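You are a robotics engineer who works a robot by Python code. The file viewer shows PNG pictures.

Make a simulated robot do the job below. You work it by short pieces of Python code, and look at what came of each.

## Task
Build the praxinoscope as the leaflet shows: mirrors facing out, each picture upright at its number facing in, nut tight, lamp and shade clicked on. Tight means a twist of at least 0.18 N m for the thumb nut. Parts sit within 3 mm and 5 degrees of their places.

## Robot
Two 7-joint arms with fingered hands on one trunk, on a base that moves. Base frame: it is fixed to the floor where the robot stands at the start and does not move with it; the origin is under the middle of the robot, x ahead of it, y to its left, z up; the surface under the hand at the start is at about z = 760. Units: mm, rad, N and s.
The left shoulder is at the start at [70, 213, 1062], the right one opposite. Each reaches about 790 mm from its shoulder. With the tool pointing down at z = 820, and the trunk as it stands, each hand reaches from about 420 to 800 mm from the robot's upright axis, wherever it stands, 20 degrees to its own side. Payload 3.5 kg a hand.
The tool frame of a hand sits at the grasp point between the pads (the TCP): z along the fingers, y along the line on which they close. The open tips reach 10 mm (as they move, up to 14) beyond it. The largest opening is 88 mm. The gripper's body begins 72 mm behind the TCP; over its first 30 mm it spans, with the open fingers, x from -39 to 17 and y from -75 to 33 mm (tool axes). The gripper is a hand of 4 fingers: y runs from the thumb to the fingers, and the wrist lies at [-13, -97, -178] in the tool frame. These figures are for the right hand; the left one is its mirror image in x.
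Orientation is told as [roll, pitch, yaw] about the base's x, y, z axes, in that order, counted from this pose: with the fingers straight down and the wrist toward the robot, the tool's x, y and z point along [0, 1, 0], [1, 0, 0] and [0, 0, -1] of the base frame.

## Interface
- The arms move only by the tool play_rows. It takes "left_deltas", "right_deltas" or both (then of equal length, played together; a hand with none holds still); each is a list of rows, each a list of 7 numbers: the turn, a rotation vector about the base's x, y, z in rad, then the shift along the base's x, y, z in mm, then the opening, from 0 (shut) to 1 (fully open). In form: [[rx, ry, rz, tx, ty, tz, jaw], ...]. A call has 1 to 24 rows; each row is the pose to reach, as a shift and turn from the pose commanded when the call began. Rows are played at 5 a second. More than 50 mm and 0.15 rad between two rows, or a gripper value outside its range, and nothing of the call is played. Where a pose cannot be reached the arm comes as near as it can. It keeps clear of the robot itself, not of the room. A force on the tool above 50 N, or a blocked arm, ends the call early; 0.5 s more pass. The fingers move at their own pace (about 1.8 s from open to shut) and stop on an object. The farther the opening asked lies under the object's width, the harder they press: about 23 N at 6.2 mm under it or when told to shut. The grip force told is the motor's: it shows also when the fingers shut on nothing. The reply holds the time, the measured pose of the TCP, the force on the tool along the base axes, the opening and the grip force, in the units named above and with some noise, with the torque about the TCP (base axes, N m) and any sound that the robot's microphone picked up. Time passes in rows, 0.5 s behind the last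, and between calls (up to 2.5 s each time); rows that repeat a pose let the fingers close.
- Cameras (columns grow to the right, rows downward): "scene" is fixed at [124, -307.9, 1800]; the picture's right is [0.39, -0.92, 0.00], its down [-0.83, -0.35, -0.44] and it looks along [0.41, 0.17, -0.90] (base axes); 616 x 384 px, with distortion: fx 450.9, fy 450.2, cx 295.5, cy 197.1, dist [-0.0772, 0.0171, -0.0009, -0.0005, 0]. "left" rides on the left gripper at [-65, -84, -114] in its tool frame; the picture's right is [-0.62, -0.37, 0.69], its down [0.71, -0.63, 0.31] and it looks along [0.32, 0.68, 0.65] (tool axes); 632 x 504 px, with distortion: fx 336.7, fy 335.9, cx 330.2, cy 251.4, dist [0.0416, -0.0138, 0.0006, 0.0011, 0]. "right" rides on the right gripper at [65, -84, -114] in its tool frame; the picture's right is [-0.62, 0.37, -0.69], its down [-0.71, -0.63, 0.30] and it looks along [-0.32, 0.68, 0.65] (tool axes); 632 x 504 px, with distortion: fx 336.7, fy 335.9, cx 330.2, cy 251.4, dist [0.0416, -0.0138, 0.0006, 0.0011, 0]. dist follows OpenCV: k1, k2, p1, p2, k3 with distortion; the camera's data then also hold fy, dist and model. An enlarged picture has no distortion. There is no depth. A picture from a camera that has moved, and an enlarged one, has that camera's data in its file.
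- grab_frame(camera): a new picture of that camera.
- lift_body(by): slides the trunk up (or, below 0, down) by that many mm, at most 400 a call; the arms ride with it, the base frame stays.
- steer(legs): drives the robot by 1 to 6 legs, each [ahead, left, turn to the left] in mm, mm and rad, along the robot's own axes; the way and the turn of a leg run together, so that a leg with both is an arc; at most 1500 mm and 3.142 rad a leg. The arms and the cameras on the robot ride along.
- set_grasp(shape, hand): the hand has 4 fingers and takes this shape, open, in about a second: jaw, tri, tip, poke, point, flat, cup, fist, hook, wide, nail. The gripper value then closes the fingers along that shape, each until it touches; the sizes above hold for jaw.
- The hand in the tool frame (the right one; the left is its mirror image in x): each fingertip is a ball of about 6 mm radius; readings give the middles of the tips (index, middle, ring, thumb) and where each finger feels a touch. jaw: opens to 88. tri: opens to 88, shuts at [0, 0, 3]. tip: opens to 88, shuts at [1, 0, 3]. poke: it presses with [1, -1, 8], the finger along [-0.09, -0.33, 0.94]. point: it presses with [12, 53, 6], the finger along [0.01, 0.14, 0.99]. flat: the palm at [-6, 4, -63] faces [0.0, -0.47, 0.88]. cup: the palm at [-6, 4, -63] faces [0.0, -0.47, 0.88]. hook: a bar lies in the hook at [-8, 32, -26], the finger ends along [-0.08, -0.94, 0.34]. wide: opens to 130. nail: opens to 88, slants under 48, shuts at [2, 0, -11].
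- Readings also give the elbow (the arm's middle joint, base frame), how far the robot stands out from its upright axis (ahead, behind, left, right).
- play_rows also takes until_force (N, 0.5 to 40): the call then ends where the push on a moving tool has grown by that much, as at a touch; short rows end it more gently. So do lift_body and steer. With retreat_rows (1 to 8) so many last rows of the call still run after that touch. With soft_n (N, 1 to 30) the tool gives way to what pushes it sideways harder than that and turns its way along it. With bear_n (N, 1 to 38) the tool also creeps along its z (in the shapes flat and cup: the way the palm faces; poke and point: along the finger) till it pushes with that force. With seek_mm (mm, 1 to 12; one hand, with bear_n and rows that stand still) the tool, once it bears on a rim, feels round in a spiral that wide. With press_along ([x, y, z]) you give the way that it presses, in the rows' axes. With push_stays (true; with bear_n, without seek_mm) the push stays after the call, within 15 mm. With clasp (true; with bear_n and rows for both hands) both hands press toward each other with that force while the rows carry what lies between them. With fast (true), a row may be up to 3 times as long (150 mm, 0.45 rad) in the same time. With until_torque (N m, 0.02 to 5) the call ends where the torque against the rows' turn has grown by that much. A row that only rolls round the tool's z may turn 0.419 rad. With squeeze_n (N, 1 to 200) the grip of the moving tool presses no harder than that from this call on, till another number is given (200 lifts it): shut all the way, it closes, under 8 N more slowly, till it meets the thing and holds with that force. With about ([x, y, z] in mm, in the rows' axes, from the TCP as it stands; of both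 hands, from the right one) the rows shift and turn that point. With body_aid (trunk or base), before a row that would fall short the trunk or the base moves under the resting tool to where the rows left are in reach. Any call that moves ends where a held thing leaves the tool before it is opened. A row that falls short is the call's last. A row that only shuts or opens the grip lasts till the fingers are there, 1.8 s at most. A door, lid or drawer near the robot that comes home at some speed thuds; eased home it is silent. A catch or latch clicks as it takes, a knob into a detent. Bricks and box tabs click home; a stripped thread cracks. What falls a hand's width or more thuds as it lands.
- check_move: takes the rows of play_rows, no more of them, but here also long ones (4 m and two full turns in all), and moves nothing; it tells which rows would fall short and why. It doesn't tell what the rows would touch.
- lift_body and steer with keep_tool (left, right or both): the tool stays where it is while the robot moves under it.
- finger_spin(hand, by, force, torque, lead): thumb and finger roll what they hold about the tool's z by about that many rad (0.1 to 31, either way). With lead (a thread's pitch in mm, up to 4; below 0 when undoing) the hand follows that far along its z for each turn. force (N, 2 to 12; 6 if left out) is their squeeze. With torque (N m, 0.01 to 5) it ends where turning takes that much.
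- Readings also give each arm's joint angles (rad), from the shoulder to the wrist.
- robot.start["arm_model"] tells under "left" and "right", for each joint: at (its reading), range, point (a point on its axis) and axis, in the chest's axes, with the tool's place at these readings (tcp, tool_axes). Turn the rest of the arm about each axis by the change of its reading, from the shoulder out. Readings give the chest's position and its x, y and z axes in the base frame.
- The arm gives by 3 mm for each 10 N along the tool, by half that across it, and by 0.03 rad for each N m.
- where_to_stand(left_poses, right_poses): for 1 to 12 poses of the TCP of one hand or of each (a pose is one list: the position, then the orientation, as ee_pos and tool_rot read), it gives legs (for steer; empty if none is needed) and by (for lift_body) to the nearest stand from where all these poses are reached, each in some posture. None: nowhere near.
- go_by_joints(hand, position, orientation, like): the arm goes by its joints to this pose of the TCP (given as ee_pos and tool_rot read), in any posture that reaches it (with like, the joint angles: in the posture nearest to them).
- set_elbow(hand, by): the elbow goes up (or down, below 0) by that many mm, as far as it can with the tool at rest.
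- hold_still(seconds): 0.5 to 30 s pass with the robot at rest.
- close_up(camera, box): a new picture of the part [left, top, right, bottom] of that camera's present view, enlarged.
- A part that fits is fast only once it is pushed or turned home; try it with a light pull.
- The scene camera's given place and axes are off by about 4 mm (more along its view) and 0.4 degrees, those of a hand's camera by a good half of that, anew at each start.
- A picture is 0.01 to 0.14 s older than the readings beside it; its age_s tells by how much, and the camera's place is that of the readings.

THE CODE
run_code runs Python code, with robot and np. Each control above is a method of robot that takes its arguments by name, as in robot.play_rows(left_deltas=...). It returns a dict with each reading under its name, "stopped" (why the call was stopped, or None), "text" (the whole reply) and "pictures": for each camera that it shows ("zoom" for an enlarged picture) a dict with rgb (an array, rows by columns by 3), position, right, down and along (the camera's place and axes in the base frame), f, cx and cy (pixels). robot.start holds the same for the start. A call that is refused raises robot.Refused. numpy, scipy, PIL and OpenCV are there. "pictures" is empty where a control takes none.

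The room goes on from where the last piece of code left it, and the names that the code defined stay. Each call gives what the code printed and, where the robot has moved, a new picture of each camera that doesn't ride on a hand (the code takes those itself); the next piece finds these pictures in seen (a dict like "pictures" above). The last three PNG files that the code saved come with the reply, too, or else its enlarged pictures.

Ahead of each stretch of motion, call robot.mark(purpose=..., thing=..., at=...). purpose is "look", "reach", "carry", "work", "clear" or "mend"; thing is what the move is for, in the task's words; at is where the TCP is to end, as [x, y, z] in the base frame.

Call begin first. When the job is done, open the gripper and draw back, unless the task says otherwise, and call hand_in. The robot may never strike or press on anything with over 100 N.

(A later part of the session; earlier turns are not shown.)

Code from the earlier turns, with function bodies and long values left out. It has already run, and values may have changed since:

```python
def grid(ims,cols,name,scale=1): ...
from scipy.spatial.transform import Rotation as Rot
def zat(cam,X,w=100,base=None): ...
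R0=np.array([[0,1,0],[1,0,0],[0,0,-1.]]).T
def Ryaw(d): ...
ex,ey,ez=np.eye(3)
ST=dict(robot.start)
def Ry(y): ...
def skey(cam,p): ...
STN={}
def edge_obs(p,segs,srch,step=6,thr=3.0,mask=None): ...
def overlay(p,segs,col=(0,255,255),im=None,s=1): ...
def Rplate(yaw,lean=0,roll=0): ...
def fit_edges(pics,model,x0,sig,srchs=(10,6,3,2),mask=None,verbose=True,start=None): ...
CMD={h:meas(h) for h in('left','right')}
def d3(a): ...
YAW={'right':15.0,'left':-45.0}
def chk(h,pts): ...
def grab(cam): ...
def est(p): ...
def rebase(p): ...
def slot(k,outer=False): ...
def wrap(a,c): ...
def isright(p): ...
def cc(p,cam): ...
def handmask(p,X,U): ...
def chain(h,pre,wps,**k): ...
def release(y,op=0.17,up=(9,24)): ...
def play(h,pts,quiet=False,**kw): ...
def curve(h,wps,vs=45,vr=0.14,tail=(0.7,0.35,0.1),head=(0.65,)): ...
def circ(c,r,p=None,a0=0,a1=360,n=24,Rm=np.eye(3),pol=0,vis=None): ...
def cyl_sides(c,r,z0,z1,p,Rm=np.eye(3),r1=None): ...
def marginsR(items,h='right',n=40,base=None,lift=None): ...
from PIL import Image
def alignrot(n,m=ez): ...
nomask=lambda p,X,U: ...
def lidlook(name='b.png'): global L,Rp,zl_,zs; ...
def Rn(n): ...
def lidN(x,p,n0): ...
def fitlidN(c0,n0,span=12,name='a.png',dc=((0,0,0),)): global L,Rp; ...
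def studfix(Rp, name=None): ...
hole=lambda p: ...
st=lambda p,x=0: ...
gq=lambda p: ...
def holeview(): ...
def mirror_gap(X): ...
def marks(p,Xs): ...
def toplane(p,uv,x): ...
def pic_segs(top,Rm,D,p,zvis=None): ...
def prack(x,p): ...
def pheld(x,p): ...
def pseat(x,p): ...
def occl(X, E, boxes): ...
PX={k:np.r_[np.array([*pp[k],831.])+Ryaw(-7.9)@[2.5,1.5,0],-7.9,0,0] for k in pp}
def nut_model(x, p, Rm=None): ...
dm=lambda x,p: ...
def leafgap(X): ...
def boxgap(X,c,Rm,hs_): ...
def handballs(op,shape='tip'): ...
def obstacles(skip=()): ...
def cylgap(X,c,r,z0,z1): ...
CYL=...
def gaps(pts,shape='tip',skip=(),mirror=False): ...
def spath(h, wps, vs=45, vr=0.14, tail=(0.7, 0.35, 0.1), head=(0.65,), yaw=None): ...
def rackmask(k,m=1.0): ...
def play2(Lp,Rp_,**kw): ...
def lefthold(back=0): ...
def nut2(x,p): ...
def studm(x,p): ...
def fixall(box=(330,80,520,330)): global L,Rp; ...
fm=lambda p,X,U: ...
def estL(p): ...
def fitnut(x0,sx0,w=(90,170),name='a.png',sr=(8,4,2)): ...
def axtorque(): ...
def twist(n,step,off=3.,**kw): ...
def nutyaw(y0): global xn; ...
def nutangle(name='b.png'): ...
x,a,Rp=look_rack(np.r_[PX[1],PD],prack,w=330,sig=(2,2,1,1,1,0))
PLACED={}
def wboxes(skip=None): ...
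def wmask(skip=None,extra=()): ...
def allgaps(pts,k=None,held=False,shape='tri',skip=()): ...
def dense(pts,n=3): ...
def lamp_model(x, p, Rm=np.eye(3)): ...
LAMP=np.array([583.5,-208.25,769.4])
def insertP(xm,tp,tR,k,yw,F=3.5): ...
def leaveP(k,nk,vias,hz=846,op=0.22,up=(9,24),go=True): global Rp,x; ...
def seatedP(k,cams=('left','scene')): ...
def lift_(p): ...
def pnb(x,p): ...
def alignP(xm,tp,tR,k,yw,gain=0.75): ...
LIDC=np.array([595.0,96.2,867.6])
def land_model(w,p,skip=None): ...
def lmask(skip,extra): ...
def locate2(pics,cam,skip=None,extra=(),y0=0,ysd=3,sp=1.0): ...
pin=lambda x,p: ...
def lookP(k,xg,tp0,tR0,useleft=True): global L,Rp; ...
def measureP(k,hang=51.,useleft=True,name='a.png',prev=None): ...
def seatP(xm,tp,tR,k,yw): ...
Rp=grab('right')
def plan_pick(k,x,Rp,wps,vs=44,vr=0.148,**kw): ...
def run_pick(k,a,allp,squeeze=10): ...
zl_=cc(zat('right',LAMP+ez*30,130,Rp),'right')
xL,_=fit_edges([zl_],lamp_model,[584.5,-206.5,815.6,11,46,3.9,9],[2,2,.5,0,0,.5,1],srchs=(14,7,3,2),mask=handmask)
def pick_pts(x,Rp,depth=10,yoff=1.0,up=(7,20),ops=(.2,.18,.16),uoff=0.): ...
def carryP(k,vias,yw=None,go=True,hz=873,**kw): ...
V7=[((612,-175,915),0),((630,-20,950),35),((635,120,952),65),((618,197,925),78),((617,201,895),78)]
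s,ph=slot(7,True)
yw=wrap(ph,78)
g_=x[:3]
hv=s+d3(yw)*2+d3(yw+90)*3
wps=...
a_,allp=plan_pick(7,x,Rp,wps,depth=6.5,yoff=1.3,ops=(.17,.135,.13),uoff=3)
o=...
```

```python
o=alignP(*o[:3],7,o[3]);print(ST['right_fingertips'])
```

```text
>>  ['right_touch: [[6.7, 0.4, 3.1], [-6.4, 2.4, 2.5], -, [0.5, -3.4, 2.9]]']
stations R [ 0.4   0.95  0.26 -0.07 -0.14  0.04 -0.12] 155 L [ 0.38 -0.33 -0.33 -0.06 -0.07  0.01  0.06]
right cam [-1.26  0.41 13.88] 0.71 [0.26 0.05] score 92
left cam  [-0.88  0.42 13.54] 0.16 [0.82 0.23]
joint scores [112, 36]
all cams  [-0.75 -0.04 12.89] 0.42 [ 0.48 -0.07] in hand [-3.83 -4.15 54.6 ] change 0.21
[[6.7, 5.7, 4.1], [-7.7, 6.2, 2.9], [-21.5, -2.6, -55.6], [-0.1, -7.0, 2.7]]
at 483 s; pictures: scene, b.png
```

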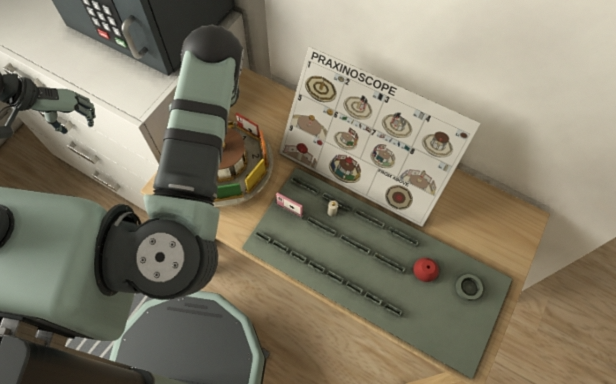

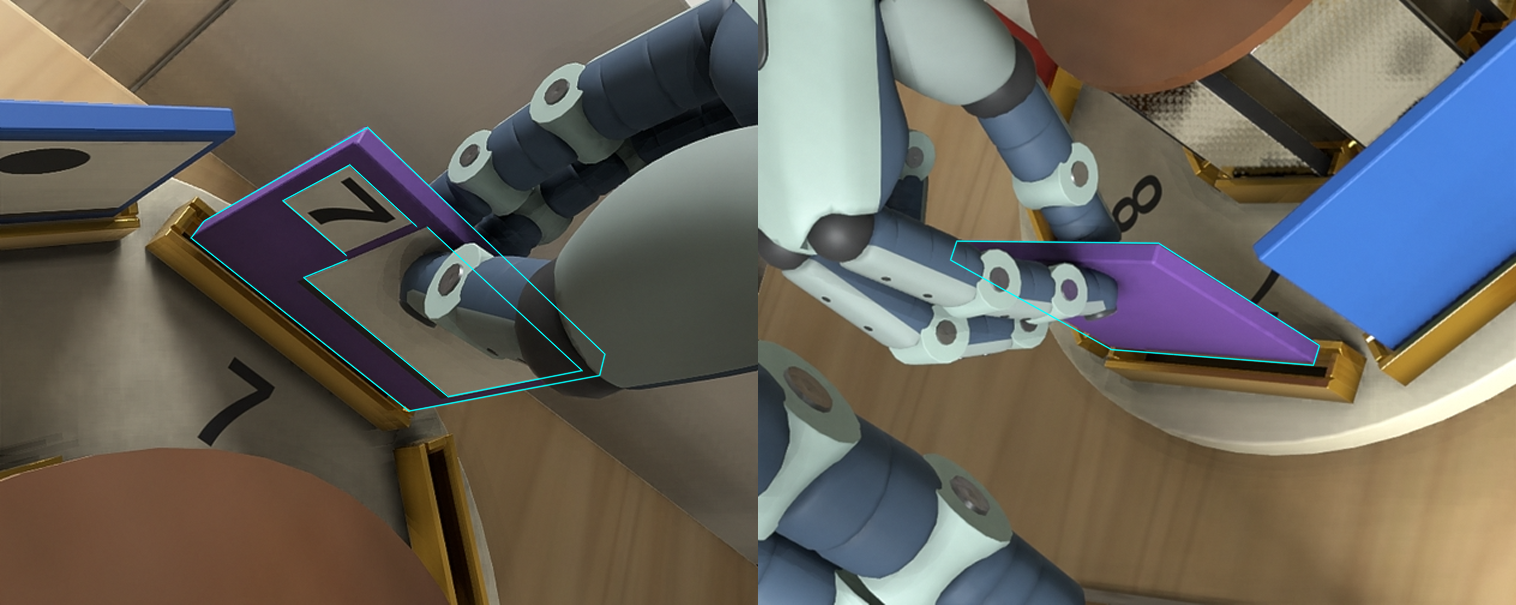

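```python
xs7=insertP(*o[:3],7,o[3])
```

```text
>> stopped in row 12 (right hand): the force on the tool changed by as much as was asked ['right_touch: [[6.7, 0.5, 3.1], [-6.9, 1.6, 4.0], -, [1.0, -2.8, 3.1]]']
right t 486.0 pos [614.6, 201.5, 860.1] rot [ 1.09 -3.27 74.66] F [-0.2, -0.1, 0.9] T [-0.01, 0.03, 0.04] w 0.2 gf 9.6 q [1.838, 0.016, 0.173, 1.538, -0.431, 0.065, -0.984]
stations R [-0.61  0.37 -0.16 -0.13 -0.11  0.02 -0.08] 149 L [ 0.42 -0.28 -0.25 -0.06 -0.06  0.01  0.06]
foot by hand height -0.63 fit [ 0.1   0.4  -0.28] -0.05 [-0.13 -0.35] wheel -12.08
at 486 s; pictures: scene, a.png
```

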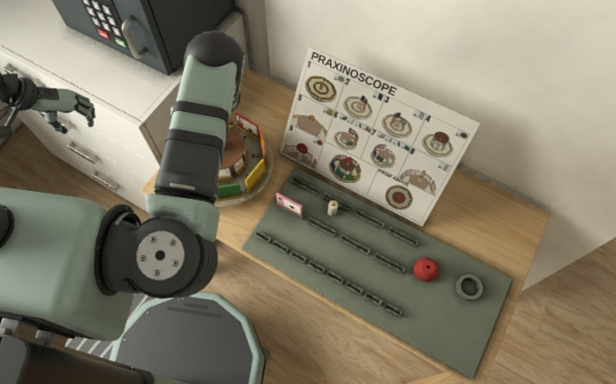

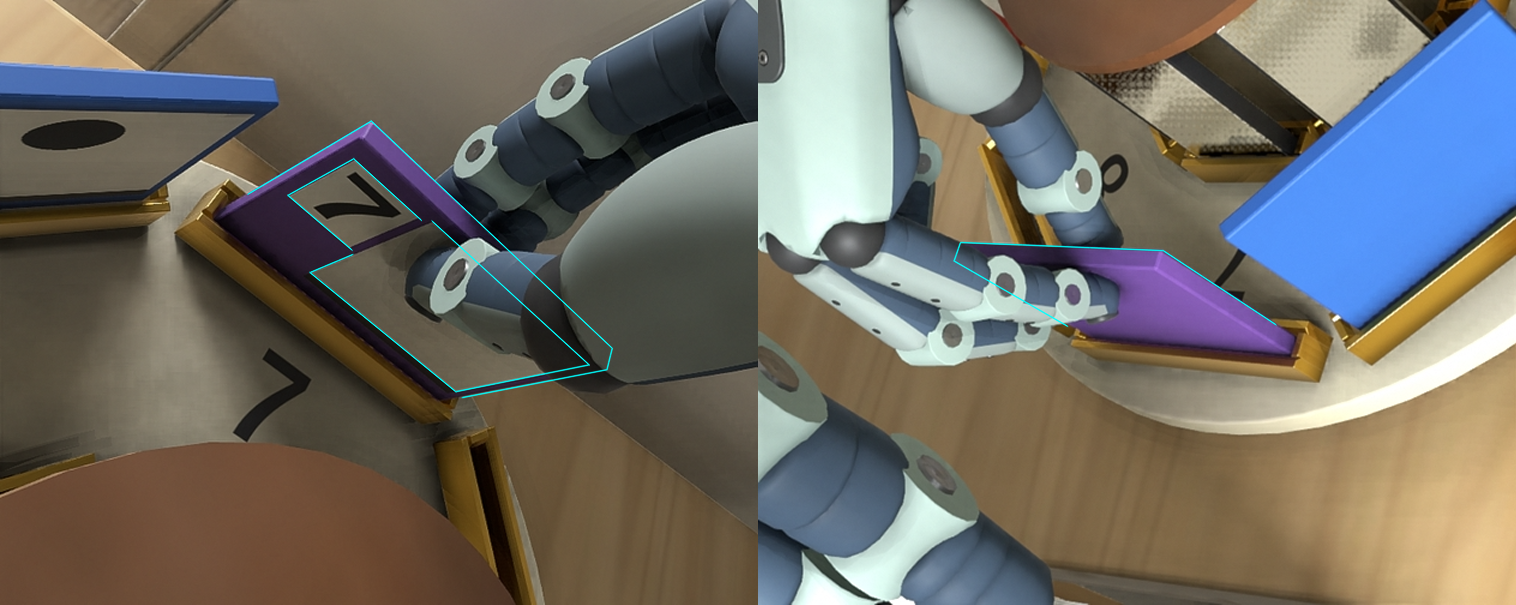

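```python
CYL['lamp']=(LAMP,11,769,815.6);CYL['peg']=(LAMP,4,815,824.6)
leaveP(7,8,[((590,150,922),65),((560,10,912),35),((549,-85,868),5)],go=False)
its=[((547,-107,z_),yw_) for z_ in(821,846,880,905) for yw_ in(-8,10)]+[((600,-60,930),10),((650,30,940),25),((683,154,873),33),((683,154,930),33)]
mg,q=marginsR([(np.array(p_,float),Ry(y_)) for p_,y_ in its])
for it,m_,q_ in zip(its,mg,q): print(it,round(m_,2),np.round(q_,2))
```

```text
16 every row is in reach {"('set', 7)": 10.6, "('pic', 8)": 10.9, 'stud': 11.2}
((547, -107, 821), -8) 0.35 [ 0.37  1.28  2.06  2.17  0.43  1.09 -1.04]
((547, -107, 821), 10) 0.38 [ 1.75  0.21 -0.43  2.13 -0.75  0.93 -0.55]
((547, -107, 846), -8) 0.28 [ 0.77  1.31  1.73  2.23  0.69  1.08 -0.73]
((547, -107, 846), 10) 0.32 [ 1.69 -0.07 -0.69  2.19 -1.01  0.96 -0.42]
((547, -107, 880), -8) 0.2 [ 0.76  1.3   1.95  2.31  1.11  1.04 -0.43]
((547, -107, 880), 10) 0.24 [ 1.72 -0.15 -0.84  2.28 -1.2   0.92 -0.48]
((547, -107, 905), -8) 0.14 [ 1.07  1.29  1.72  2.37  1.3   0.97 -0.21]
((547, -107, 905), 10) 0.17 [ 1.77 -0.17 -0.9   2.34 -1.28  0.85 -0.54]
((600, -60, 930), 10) 0.29 [ 1.1   1.25  1.83  2.22  1.08  0.75 -0.75]
((650, 30, 940), 25) 0.53 [ 1.76  0.91  1.07  1.98  0.74  0.5  -0.83]
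((683, 154, 873), 33) 0.87 [ 1.57  0.47  1.05  1.53  0.56  0.41 -0.91]
((683, 154, 930), 33) 0.81 [ 1.83  0.41  0.86  1.64  0.55  0.3  -0.7 ]
at 486 s; pictures: scene
```

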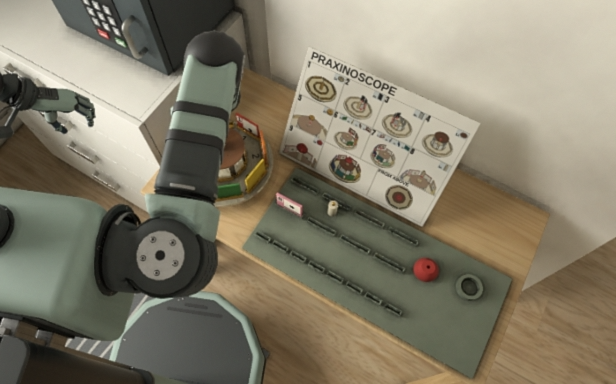

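```python
leaveP(7,8,[((588,150,924),65),((558,10,914),35),((549,-85,868),5)])
```

```text
16 every row is in reach {"('set', 7)": 10.6, "('pic', 8)": 10.9, 'stud': 13.6}
right t 490.8 pos [548.1, -108.2, 845.5] rot [ 0.11 -0.34 -8.31] F [-0.6, 0.3, -0.5] T [0.03, -0.01, 0.0] w 17.3 gf 0.2 q [1.941, 0.442, -0.035, 2.25, 0.155, 0.995, 0.042]
fit [ 546.98 -106.91  831.3    -7.46   -0.3     0.01   69.17    5.03   61.16  -32.12   13.99    2.69   43.86   32.08   15.      4.64   26.78] sd [0.35 0.23 0.6  0.2  0.22] n 108 med 0.06
slot 7 off [ 0.4   0.05 -0.6 ] yaw,lean,roll -0.05 [ 0.06 -0.15] sd [0.19 0.15 0.12 0.12 0.17 0.26] wheel -12.08 0.04
at 491 s; pictures: scene, a.png
```

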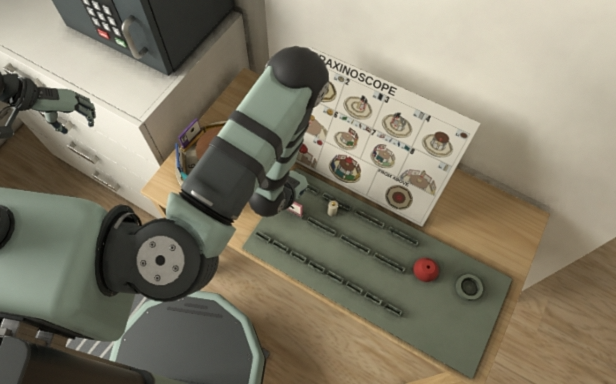

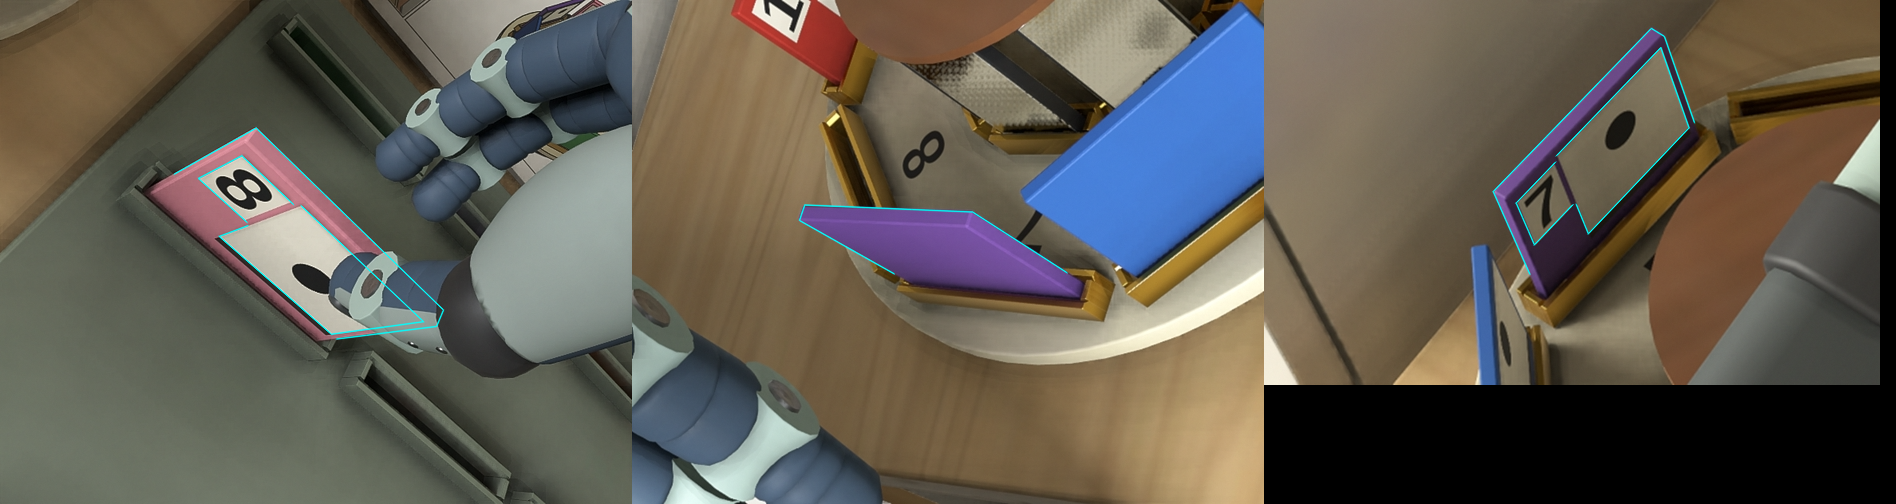

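```python
s,ph=slot(8,True);yw=wrap(ph,33);g_=x[:3];hv=s+d3(yw)*2.5
wps=[((g_[0]+4,g_[1],862),-8,0),((585,-108,910),-2,0),((640,-45,938),12,0),((680,110,940),29,0),((*hv[:2],918),yw,0),((*hv[:2],873),yw,0)]
a_,allp=plan_pick(8,x,Rp,wps,vs=40)
G=allgaps(dense(allp[len(a_):]),8,True)
if 'every row' in chk('right',allp) and min(G.values())>4.5 and run_pick(8,a_,allp):
    print(ST['right_fingertips']);o=measureP(8,51.)
```

```text
15 every row is in reach pick {} carry {'wheel': 5.9, "('set', 1)": 10.3, 'lid': 15.9, "('set', 7)": 16.0, "('set', 2)": 19.8}
  >>  ['right_touch: [[8.0, 1.1, 4.5], [-6.9, 0.6, 2.8], -, [-1.0, -3.7, 1.9]]']
  >>  ['right_touch: [[7.1, 0.9, 3.5], [-6.7, 2.5, 2.4], -, [-0.4, -2.8, 2.3]]']
right t 497.7 pos [685.8, 156.5, 872.2] rot [-0.4  -0.17 32.83] F [0.8, -0.2, 0.6] T [-0.02, 0.0, -0.03] w 0.6 gf 9.7 q [1.908, -0.005, 0.246, 1.566, 0.059, 0.284, -0.304]
[[6.8, 5.1, 4.3], [-7.4, 5.7, 3.2], [-20.5, -2.6, -55.6], [-0.8, -7.9, 2.2]]
stations R [ 0.43  0.67  0.58 -0.07  0.07 -0.    0.25] 124 L [ 0.25  0.96 -0.97  0.02 -0.01  0.07  0.08]
right cam [-0.33  0.1  16.01] 2.19 [ 2.03 -0.19] score 115
left cam  [-0.63  0.16 16.04] 2.4 [ 2.32 -0.06]
joint scores [124, 66]
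all cams  [-0.45  0.18 16.23] 2.33 [2.   0.01] in hand [-0.48 -3.91 50.33] change 0
at 498 s; pictures: scene, a.png
```

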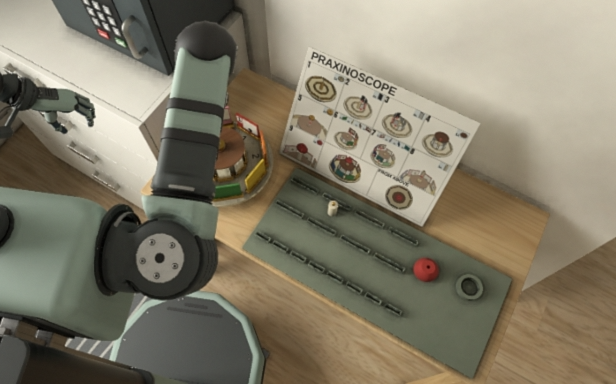

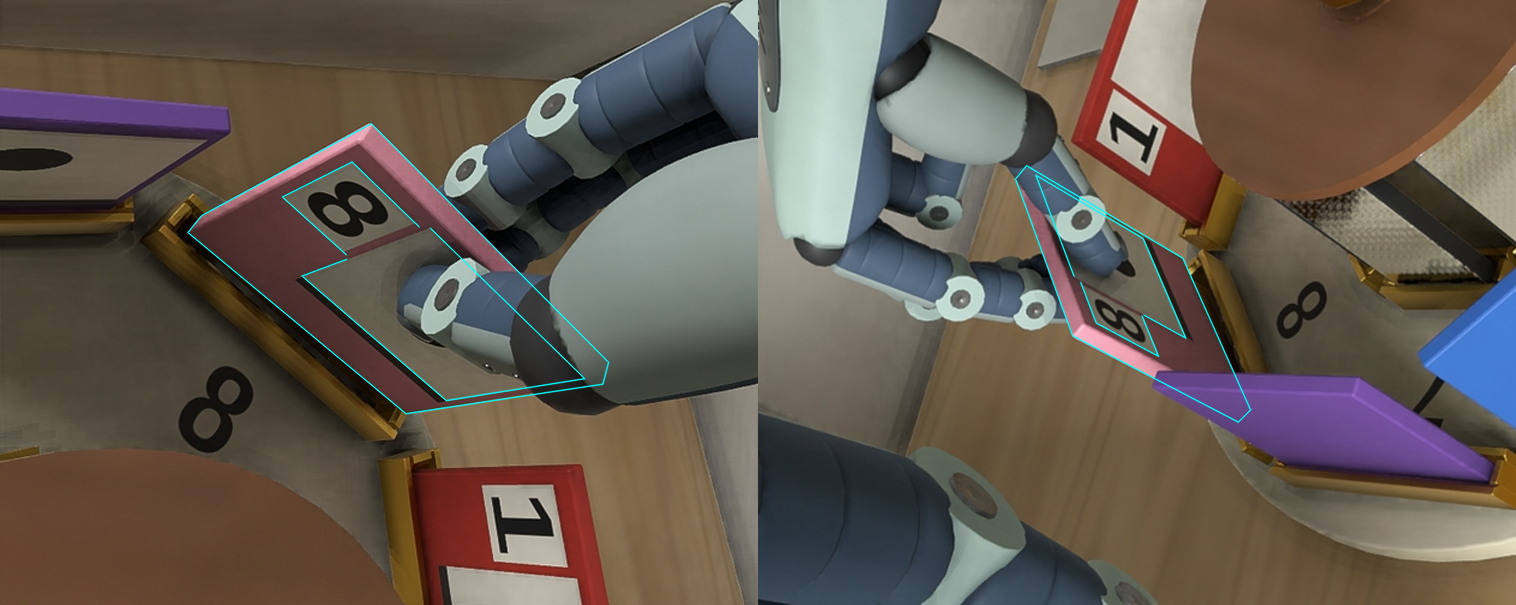

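```python
xs8=seatP(*o[:3],8,o[3])
```

```text
>>  ['right_touch: [[7.0, 1.0, 2.5], [-6.9, 1.7, 3.3], -, [-0.1, -2.7, 2.2]]']
stations R [-0.33 -0.05 -0.09 -0.15  0.11 -0.02  0.19] 147 L [ 0.24  0.94 -0.94  0.01  0.    0.07 -0.09]
right cam [-0.01 -0.26 13.56] 0.4 [-0.13  0.23] score 111
left cam  [-0.36 -0.13 13.48] 0.36 [0.35 0.03]
joint scores [112, 86]
all cams  [-0.02 -0.33 13.48] 0.26 [-0.01 -0.01] in hand [-0.53 -4.18 50.26] change 0.27
  >> stopped in row 10 (right hand): the force on the tool changed by as much as was asked ['right_touch: [[8.0, 0.7, 2.5], [-7.9, 1.7, 3.6], -, [0.9, -3.3, 3.1]]']
right t 501.0 pos [686.0, 155.6, 857.5] rot [-0.29 -2.18 30.31] F [1.0, -0.3, -0.1] T [0.0, -0.03, -0.02] w 0.7 gf 10.6 q [1.857, -0.009, 0.25, 1.555, 0.077, 0.363, -0.269]
stations R [-0.18  0.99 -1.18 -0.14  0.16 -0.   -0.15] 119 L [ 0.3   1.   -0.92  0.01 -0.    0.08 -0.17]
foot by hand height 0.27 fit [0.15 0.18 0.37] 0.16 [ 0.63 -0.04] wheel -12.03
at 501 s; pictures: scene, b.png, a.png
```

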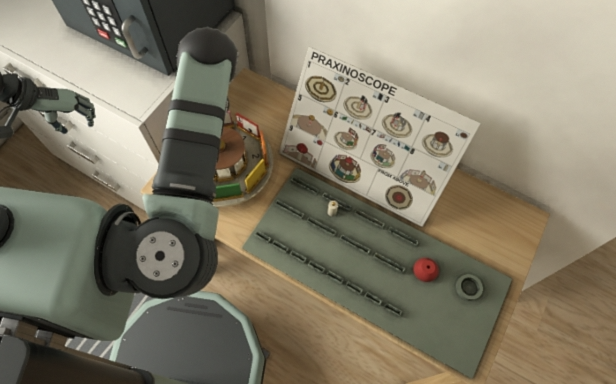

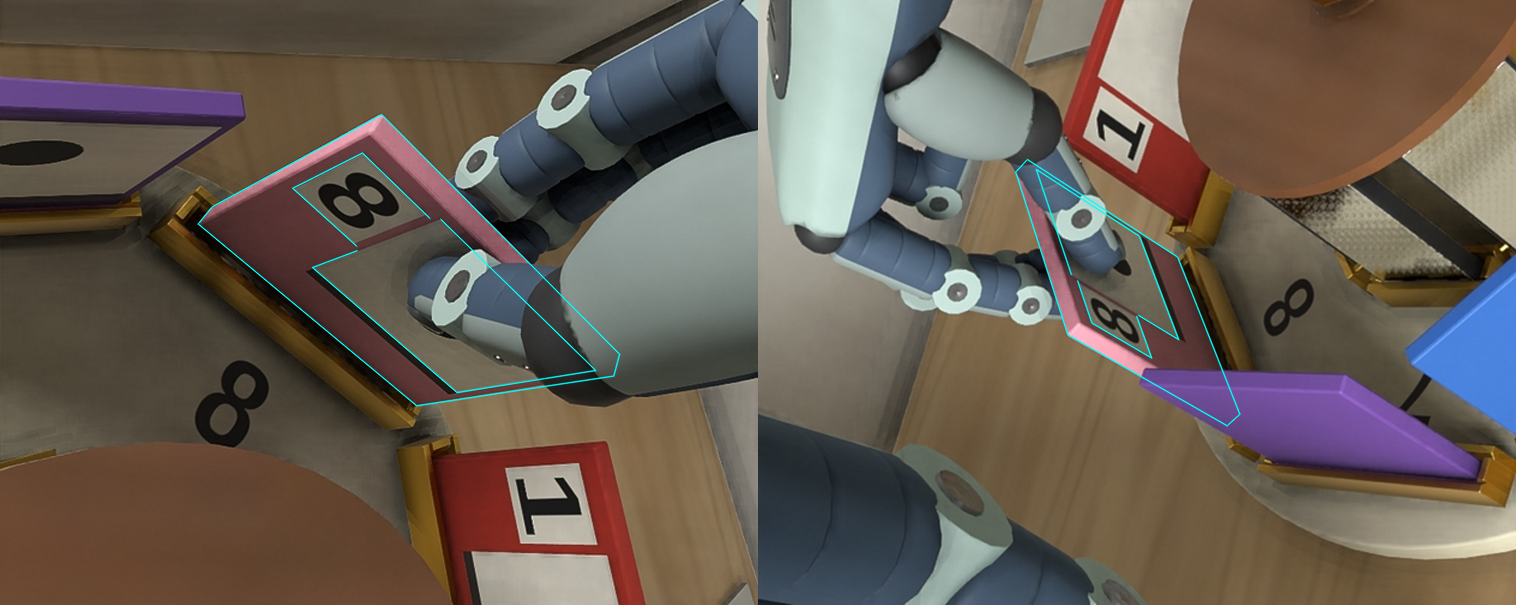

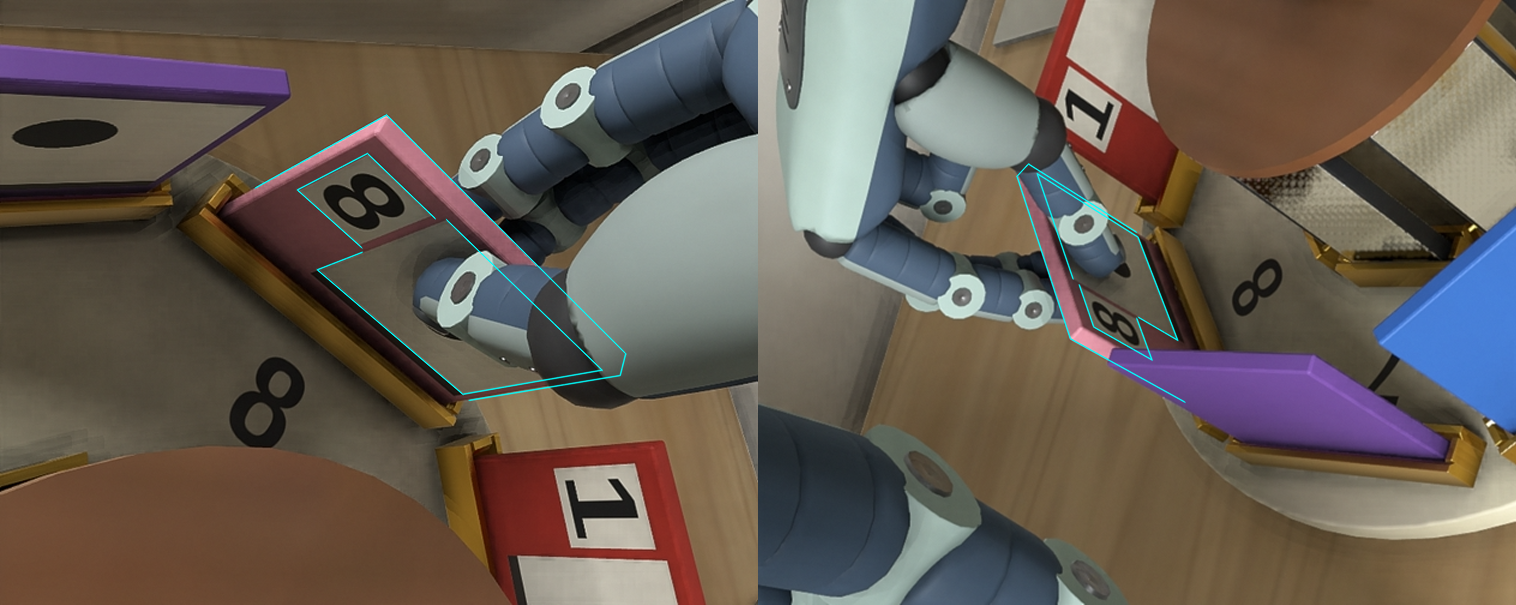

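```python
PLACED[8]=True;y=YAW['right']
pts=chain('right',release(y,up=(9,24)),[((668,85,908),30,.3),((610,-120,885),22,.4),((584,-208,836),20,.42)],vs=46)
print(len(pts),chk('right',pts),allgaps(dense(pts[2:])))
robot.mark(purpose='clear',thing='picture 8 in slot 8',at=list(map(float,pts[2][0])))
r=play('right',pts[:1],quiet=True)
robot.mark(purpose='reach',thing='lamp',at=[584.,-208.,797.])
r=play('right',pts[1:])
Rp=grab('right');zl_=cc(zat('right',LAMP+ez*28,170,Rp),'right')
xL,_=fit_edges([zl_],lamp_model,[584.,-207.5,815.6,11,46,3.9,9],[2,2,.7,0,0,0,0],srchs=(14,7,3,2),mask=handmask);tp,tR=est(Rp);print(tR.T@(xL[:3]-tp))
grid([overlay(zl_,lamp_model(xL,zl_))]+seatedP(8),3,'a.png')
```

```text
14 every row is in reach {"('set', 8)": 7.0, 'peg': 14.8, 'lamp': 15.7, 'lid': 17.7}
right t 506.3 pos [583.3, -208.2, 835.7] rot [ 0.06 -0.23 20.34] F [0.0, 0.7, 0.3] T [0.03, 0.04, 0.01] w 36.1 gf 0.0 q [2.007, 0.831, -0.424, 1.899, -0.667, 0.367, -1.121]
fit [ 583.44 -207.96  814.25   11.     46.      3.9     9.  ] sd [0.17 0.05 0.26] n 85 med 0.1
[-0.2   1.27 20.66]
slot 8 off [ 0.24  0.15 -0.55] yaw,lean,roll 0.15 [0.08 0.14] sd [0.2  0.16 0.17 0.18 0.17 0.26] wheel -12.03 -0.16
at 506 s; pictures: scene, a.png
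```

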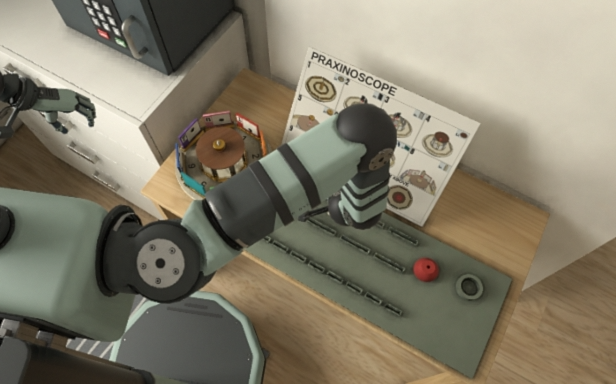

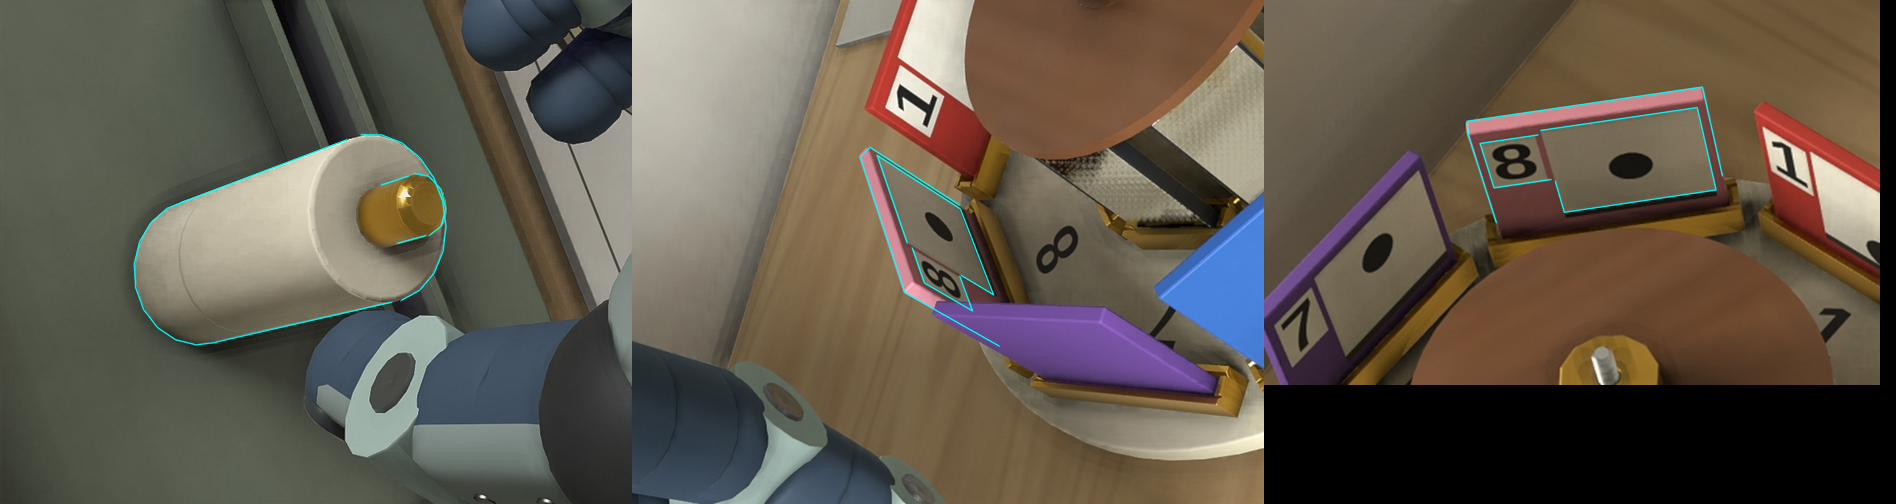

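```python
rebase(Rp);Rg=Ry(20);G=xL[:3]-ez*16-Rg@[.3,-.5,0]
pts=curve('right',[(np.r_[G[:2],818],20,.4),(G,20,.36)],vs=13,tail=(.6,.2),head=(.6,))
robot.mark(purpose='reach',thing='lamp',at=list(map(float,G)))
r=play('right',pts+[(G,Rg,0.,20)],squeeze_n=14);print(ST['right_fingertips'])
if ST['right_grasp_force']<8: r=play('right',[(G,Rg,0.,20)],squeeze_n=14)
STUD=np.array([594.9,96.4,898.7]);hz=STUD[2]+5+30
pre=[(G+ez*d,Rg,0.,20) for d in(6,20)]
pts=chain('right',pre,[(G+[1,8,60],20,0),((588,-80,935),24,0),((594,60,945),29,0),((*STUD[:2],hz),30,0)],vs=42,tail=(.7,.35,.12))
t=chk('right',pts);print(len(pts),t,np.round([p[0] for p in pts]))
if 'every row' in t and ST['right_grasp_force']>8:
    robot.mark(purpose='carry',thing='lamp',at=[*map(float,STUD[:2]),916.6])
    r=play('right',pts);print(ST['right_fingertips'])
    Rp=grab('right');L=grab('left');grid([zat('right',STUD+ez*12,200,Rp)['rgb'],zat('left',STUD+ez*12,80,L)['rgb']],2,'b.png')
```

```text
>>  ['right_touch: [[5.0, 9.1, 2.7], [-4.8, 8.4, 3.4], -, [0.9, -11.3, 2.8]]']
right t 509.3 pos [584.3, -207.5, 798.8] rot [ 0.   -0.17 19.77] F [0.3, 0.4, -0.3] T [-0.02, 0.02, -0.01] w 15.2 gf 13.6 q [1.834, 0.867, -0.281, 1.792, -0.651, 0.386, -1.114]
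[[6.7, 11.8, 2.7], [-6.8, 12.7, 2.3], [-20.4, -5.5, -50.9], [0.0, -14.8, 1.6]]
13 every row is in reach [[ 584. -208.  804.]
 [ 584. -208.  818.]
 [ 585. -204.  845.]
 [ 586. -185.  881.]
 [ 586. -152.  907.]
 [ 587. -115.  925.]
 [ 588.  -75.  936.]
 [ 590.  -33.  940.]
 [ 592.    8.  943.]
 [ 594.   50.  945.]
 [ 594.   78.  941.]
 [ 595.   92.  936.]
 [ 595.   96.  934.]]
  >>  ['right_touch: [[5.8, 8.1, 3.1], [-4.3, 8.9, 2.0], -, [1.7, -11.5, 1.8]]']
right t 512.9 pos [596.2, 99.0, 933.8] rot [-0.29 -0.34 29.68] F [0.7, 0.3, -0.7] T [0.03, -0.01, 0.02] w 14.1 gf 14.1 q [2.244, -0.045, 0.133, 2.136, -0.021, 0.539, -0.168]
[[6.8, 12.2, 4.2], [-6.8, 12.7, 2.3], [-20.9, -4.2, -54.5], [1.4, -14.5, 2.1]]
at 513 s; pictures: scene, b.png
```

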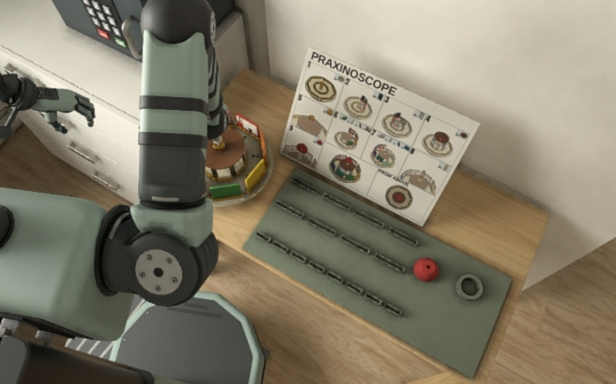

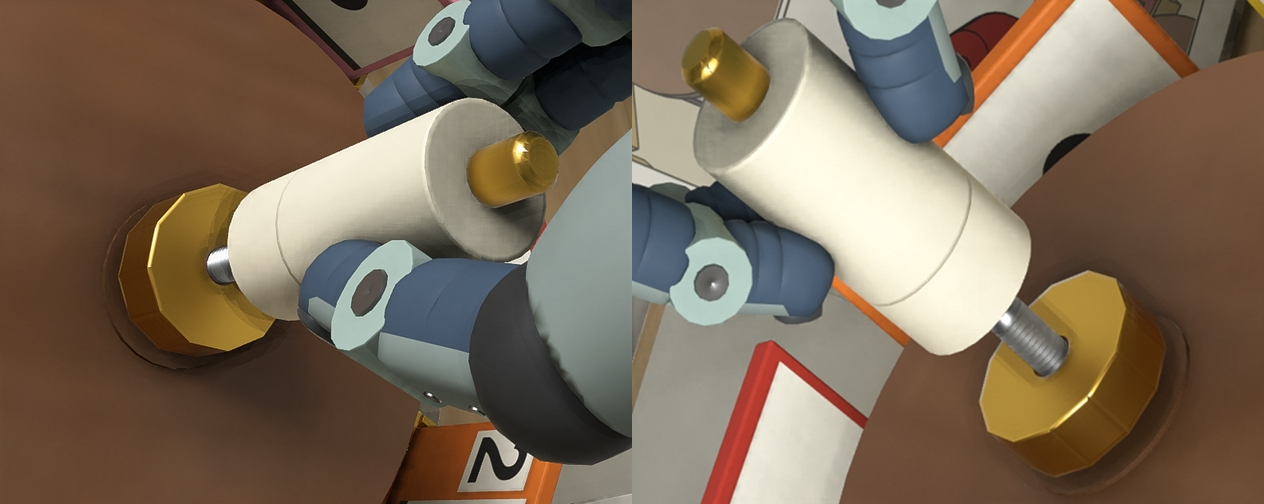

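```python
NC=np.array([594.8,96.5,886.6]);NYAW=8.2
def capsmask(tp,tR,tips):
    caps=[]
    for f,kn in zip(tips,([0,11,-12.5],[0,12,-10],None,[0,-8.5,-18.5])):
        if kn is None: continue
        f=np.array(f);k_=f+kn;caps+=[(f,k_,8.),(k_,k_+[0,np.sign(kn[1])*8,-24],11.)]
    C_=np.array([tp+tR@(a_+(b_-a_)*t) for a_,b_,r_ in caps for t in np.linspace(0,1,6)]);Rr=np.array([r_ for a_,b_,r_ in caps for t in range(6)])
    def m(p,X,U):
        E=p['position'];d=X-E;n=np.linalg.norm(d,axis=1);d=d/n[:,None];v=C_-E;t=d@v.T;dist=np.sqrt(np.maximum((v**2).sum(1)[None]-t**2,0))
        return ((dist<Rr[None])&(t<n[:,None]+4)).any(1)
    return m
def cylmask(c,r,z0,z1):
    def m(p,X,U):
        E=p['position'];o=np.zeros(len(X),bool)
        for z in np.linspace(z0,z1,12):
            t=(z-E[2])/(X[:,2]-E[2]);Q=E+(X-E)*t[:,None];o|=(t>0)&(t<1)&(np.linalg.norm(Q[:,:2]-c[:2],axis=1)<r)
        return o
    return m
def tie(p,cam,model,mask,sig=1.5):
    key=skey(cam,p);STN[key]=np.zeros(6);q=cc(p,cam)
    m=lambda x,p:[None if s is None else (s[0]-x,s[1]-x,*s[2:]) for s in model(p)]
    x,sd=fit_edges([q],m,np.zeros(3),[sig]*3,srchs=(16,8,4,2),mask=mask,verbose=False);STN[key]=np.r_[x,0,0,0];print(cam,'tie',x,sd);return x
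def nutref(p): return nut_model([*NC,NYAW,14.09,10.,3.39],p)[:36]+cyl_sides(NC,2.9,2,9,p)+circ(LIDC+ez*4,60,p,n=36,vis='far')+circ(LIDC,60,p,n=36,vis='near')
def lampH(x,p): Rm=Rplate(0,x[3],x[4]);return lamp_model([*(x[:3]+Rm[:,2]*46),11,46,3.93,9],p,Rm)
def fitlamp(x0,name='a.png'):
    global Rp,L
    Rp=grab('right');L=grab('left');STN.pop(skey('right',Rp),None);tp,tR=est(Rp);fm=capsmask(tp,tR,ST['right_fingertips']);cm=cylmask(x0,13,x0[2],x0[2]+46)
    mk=lambda p,X,U:fm(p,X,U)|cm(p,X,U)|(handmask(p,X,U) if isright(p) else False)
    zr=zat('right',NC+ez*20,260,Rp);zl=zat('left',NC+ez*20,100,L)
    tie(zat('right',NC,300,Rp),'right',nutref,mk);tie(zat('left',NC,125,L),'left',nutref,mk)
    P_=[cc(zr,'right'),cc(zl,'left')];best=None
    for d in([0,0],[2,0],[-2,0],[0,2],[0,-2]):
        x,_=fit_edges(P_,lampH,x0+np.r_[d,0,0,0],[2.5,2.5,2,4,4],srchs=(18,10,5,3,2),mask=fm,verbose=False);sc=[sum(q[4] for q in edge_obs(p,lampH(x,p),1.3,mask=fm)) for p in P_]
        if best is None or sum(sc)>sum(best[0]): best=(sc,x)
    x=best[1];tp,tR=est(Rp);print('scores',np.round(best[0]),'foot-stud',x[:3]-np.r_[NC[:2],898.7],'tilt',x[3:],'in hand',tR.T@(x[:3]-tp))
    grid([overlay(p,lampH(x,p)+nutref(p)) for p in P_],2,name);return x,tp,tR
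tp,tR=est(Rp);xl_,tp,tR=fitlamp(np.r_[tp+tR@[.3,-.5,30],0,0])
```

```text
right tie [-0.8   0.3   0.73] [0.07 0.06 0.15]
left tie [-0.71  1.04 -1.9 ] [0.19 0.22 0.21]
scores [49. 56.] foot-stud [ 0.2  -0.04  5.59] tilt [ 0.11 -2.28] in hand [-0.75 -1.2  29.88]
at 513 s; pictures: a.png
```

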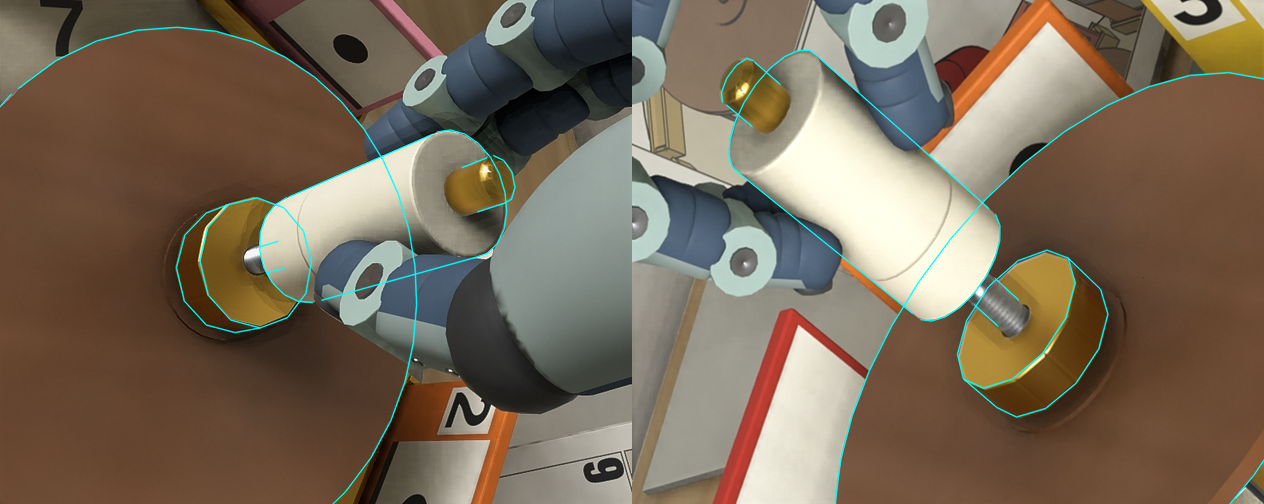

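```python
def cylpose(x,tp,tR,foot,f=1.):
    R_=Rot.from_rotvec(alignrot(Rplate(0,x[3],x[4])[:,2])*f).as_matrix();return (np.array(foot)+R_@(tp-x[:3]),R_@tR,0.,YAW['right'])
CMD['right']=(tp,tR);TOP=np.r_[NC[:2],898.7]
robot.mark(purpose='carry',thing='lamp',at=[*map(float,NC[:2]),916.6])
r=play('right',[cylpose(xl_,tp,tR,TOP+ez*3.8,.6),cylpose(xl_,tp,tR,TOP+ez*2.2)])
xl_,tp,tR=fitlamp(np.r_[TOP+ez*2.2,0,0])
P_=[cc(zat('right',NC+ez*12,90,Rp),'right'),cc(zat('left',NC+ez*10,45,L),'left')]
grid([overlay(p,lampH(xl_,p)+nutref(p)+cyl_sides(np.r_[xl_[:2],886.6],3,0,12,p)) for p in P_],2,'b.png')
```

```text
>>  ['right_touch: [[5.7, 9.8, 3.1], [-4.7, 8.4, 2.1], -, [0.8, -11.0, 2.2]]']
right t 513.8 pos [596.0, 95.4, 929.3] rot [ 1.89 -1.32 29.97] F [0.4, 0.5, 0.4] T [-0.02, -0.01, 0.02] w 14.1 gf 14.1 q [2.22, 0.002, 0.108, 2.138, -0.093, 0.565, -0.239]
right tie [-0.68 -0.62  0.  ] [0.07 0.06 0.17]
left tie [-0.61  0.92 -1.98] [0.2  0.23 0.22]
scores [46. 53.] foot-stud [-0.29 -1.1   1.43] tilt [0.24 0.05] in hand [-0.77 -1.2  29.93]
at 514 s; pictures: scene, a.png, b.png
```

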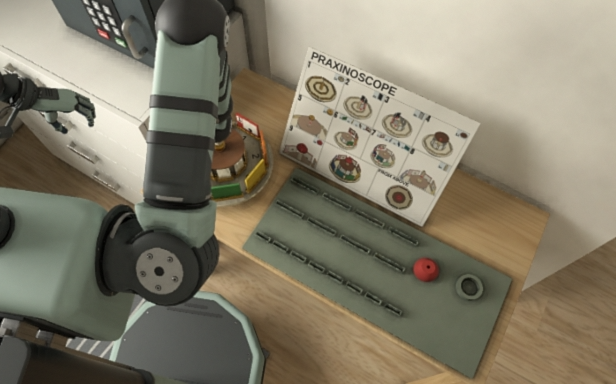

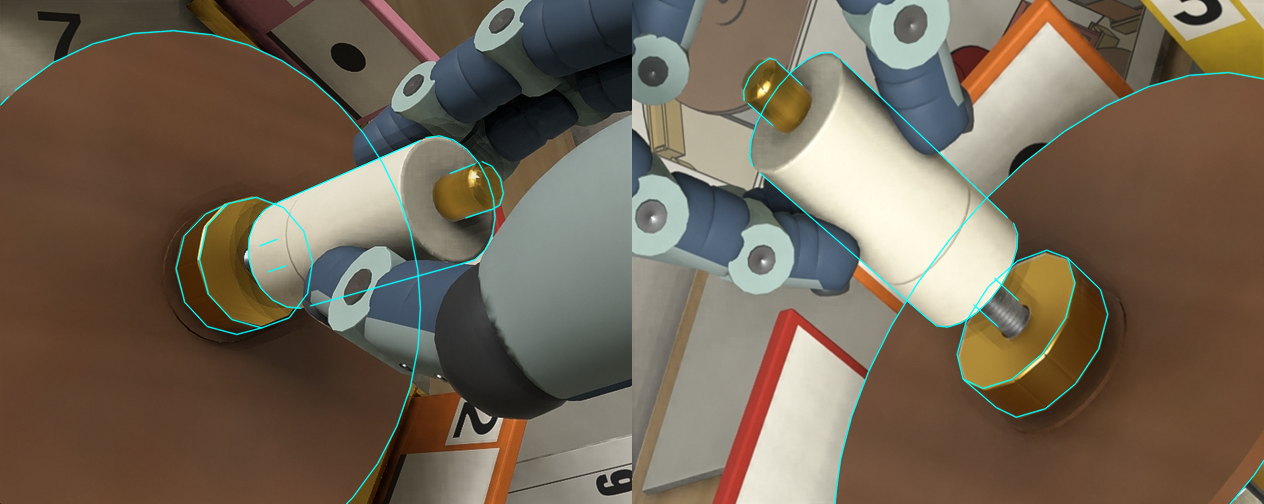

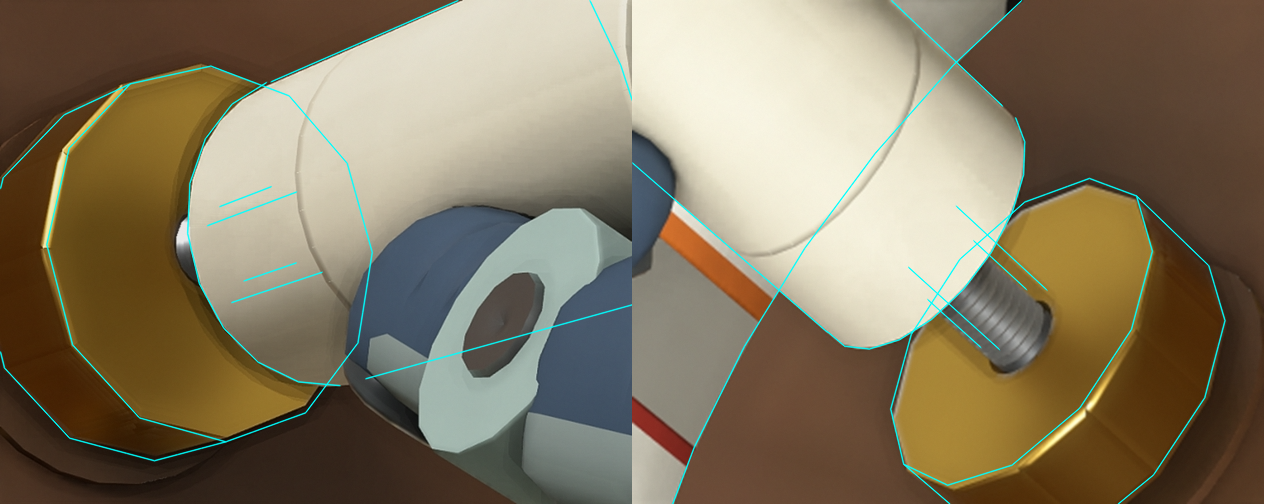

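```python
CMD['right']=(tp,tR);T2=TOP+[-.1,.2,0]
pts=[cylpose(xl_,tp,tR,T2+ez*d) for d in(1.3,.6,-1,-3.5,-6,-8.5,-10.5,-12,-13)]
robot.mark(purpose='work',thing='lamp',at=list(map(float,pts[-2][0])))
r=play('right',pts,until_force=5);print([l for l in r['text'].split('\n') if 'sound' in l.lower() or 'click' in l.lower()])
tp2,tR2=est(grab('right'));xl_,tp,tR=fitlamp(np.r_[T2[:2],tp2[2]-29.5,0,0])
```

```text
>>  ['right_touch: [[4.1, 8.6, 3.1], [-6.1, 8.9, 3.8], -, [1.2, -10.8, 1.9]]', 'heard: snap']
right t 516.1 pos [594.9, 98.0, 916.2] rot [ 1.66 -1.78 29.97] F [-0.4, 0.2, 1.6] T [0.0, -0.04, 0.01] w 14.0 gf 14.0 q [2.173, -0.002, 0.108, 2.117, -0.096, 0.6, -0.244]
[]
right tie [-1.21  1.06 -0.4 ] [0.06 0.06 0.14]
left tie [-0.66  1.04 -1.92] [0.21 0.24 0.23]
scores [53. 61.] foot-stud [ -0.13   0.45 -10.68] tilt [0.32 0.12] in hand [-1.   -1.49 29.57]
at 516 s; pictures: scene, a.png
```

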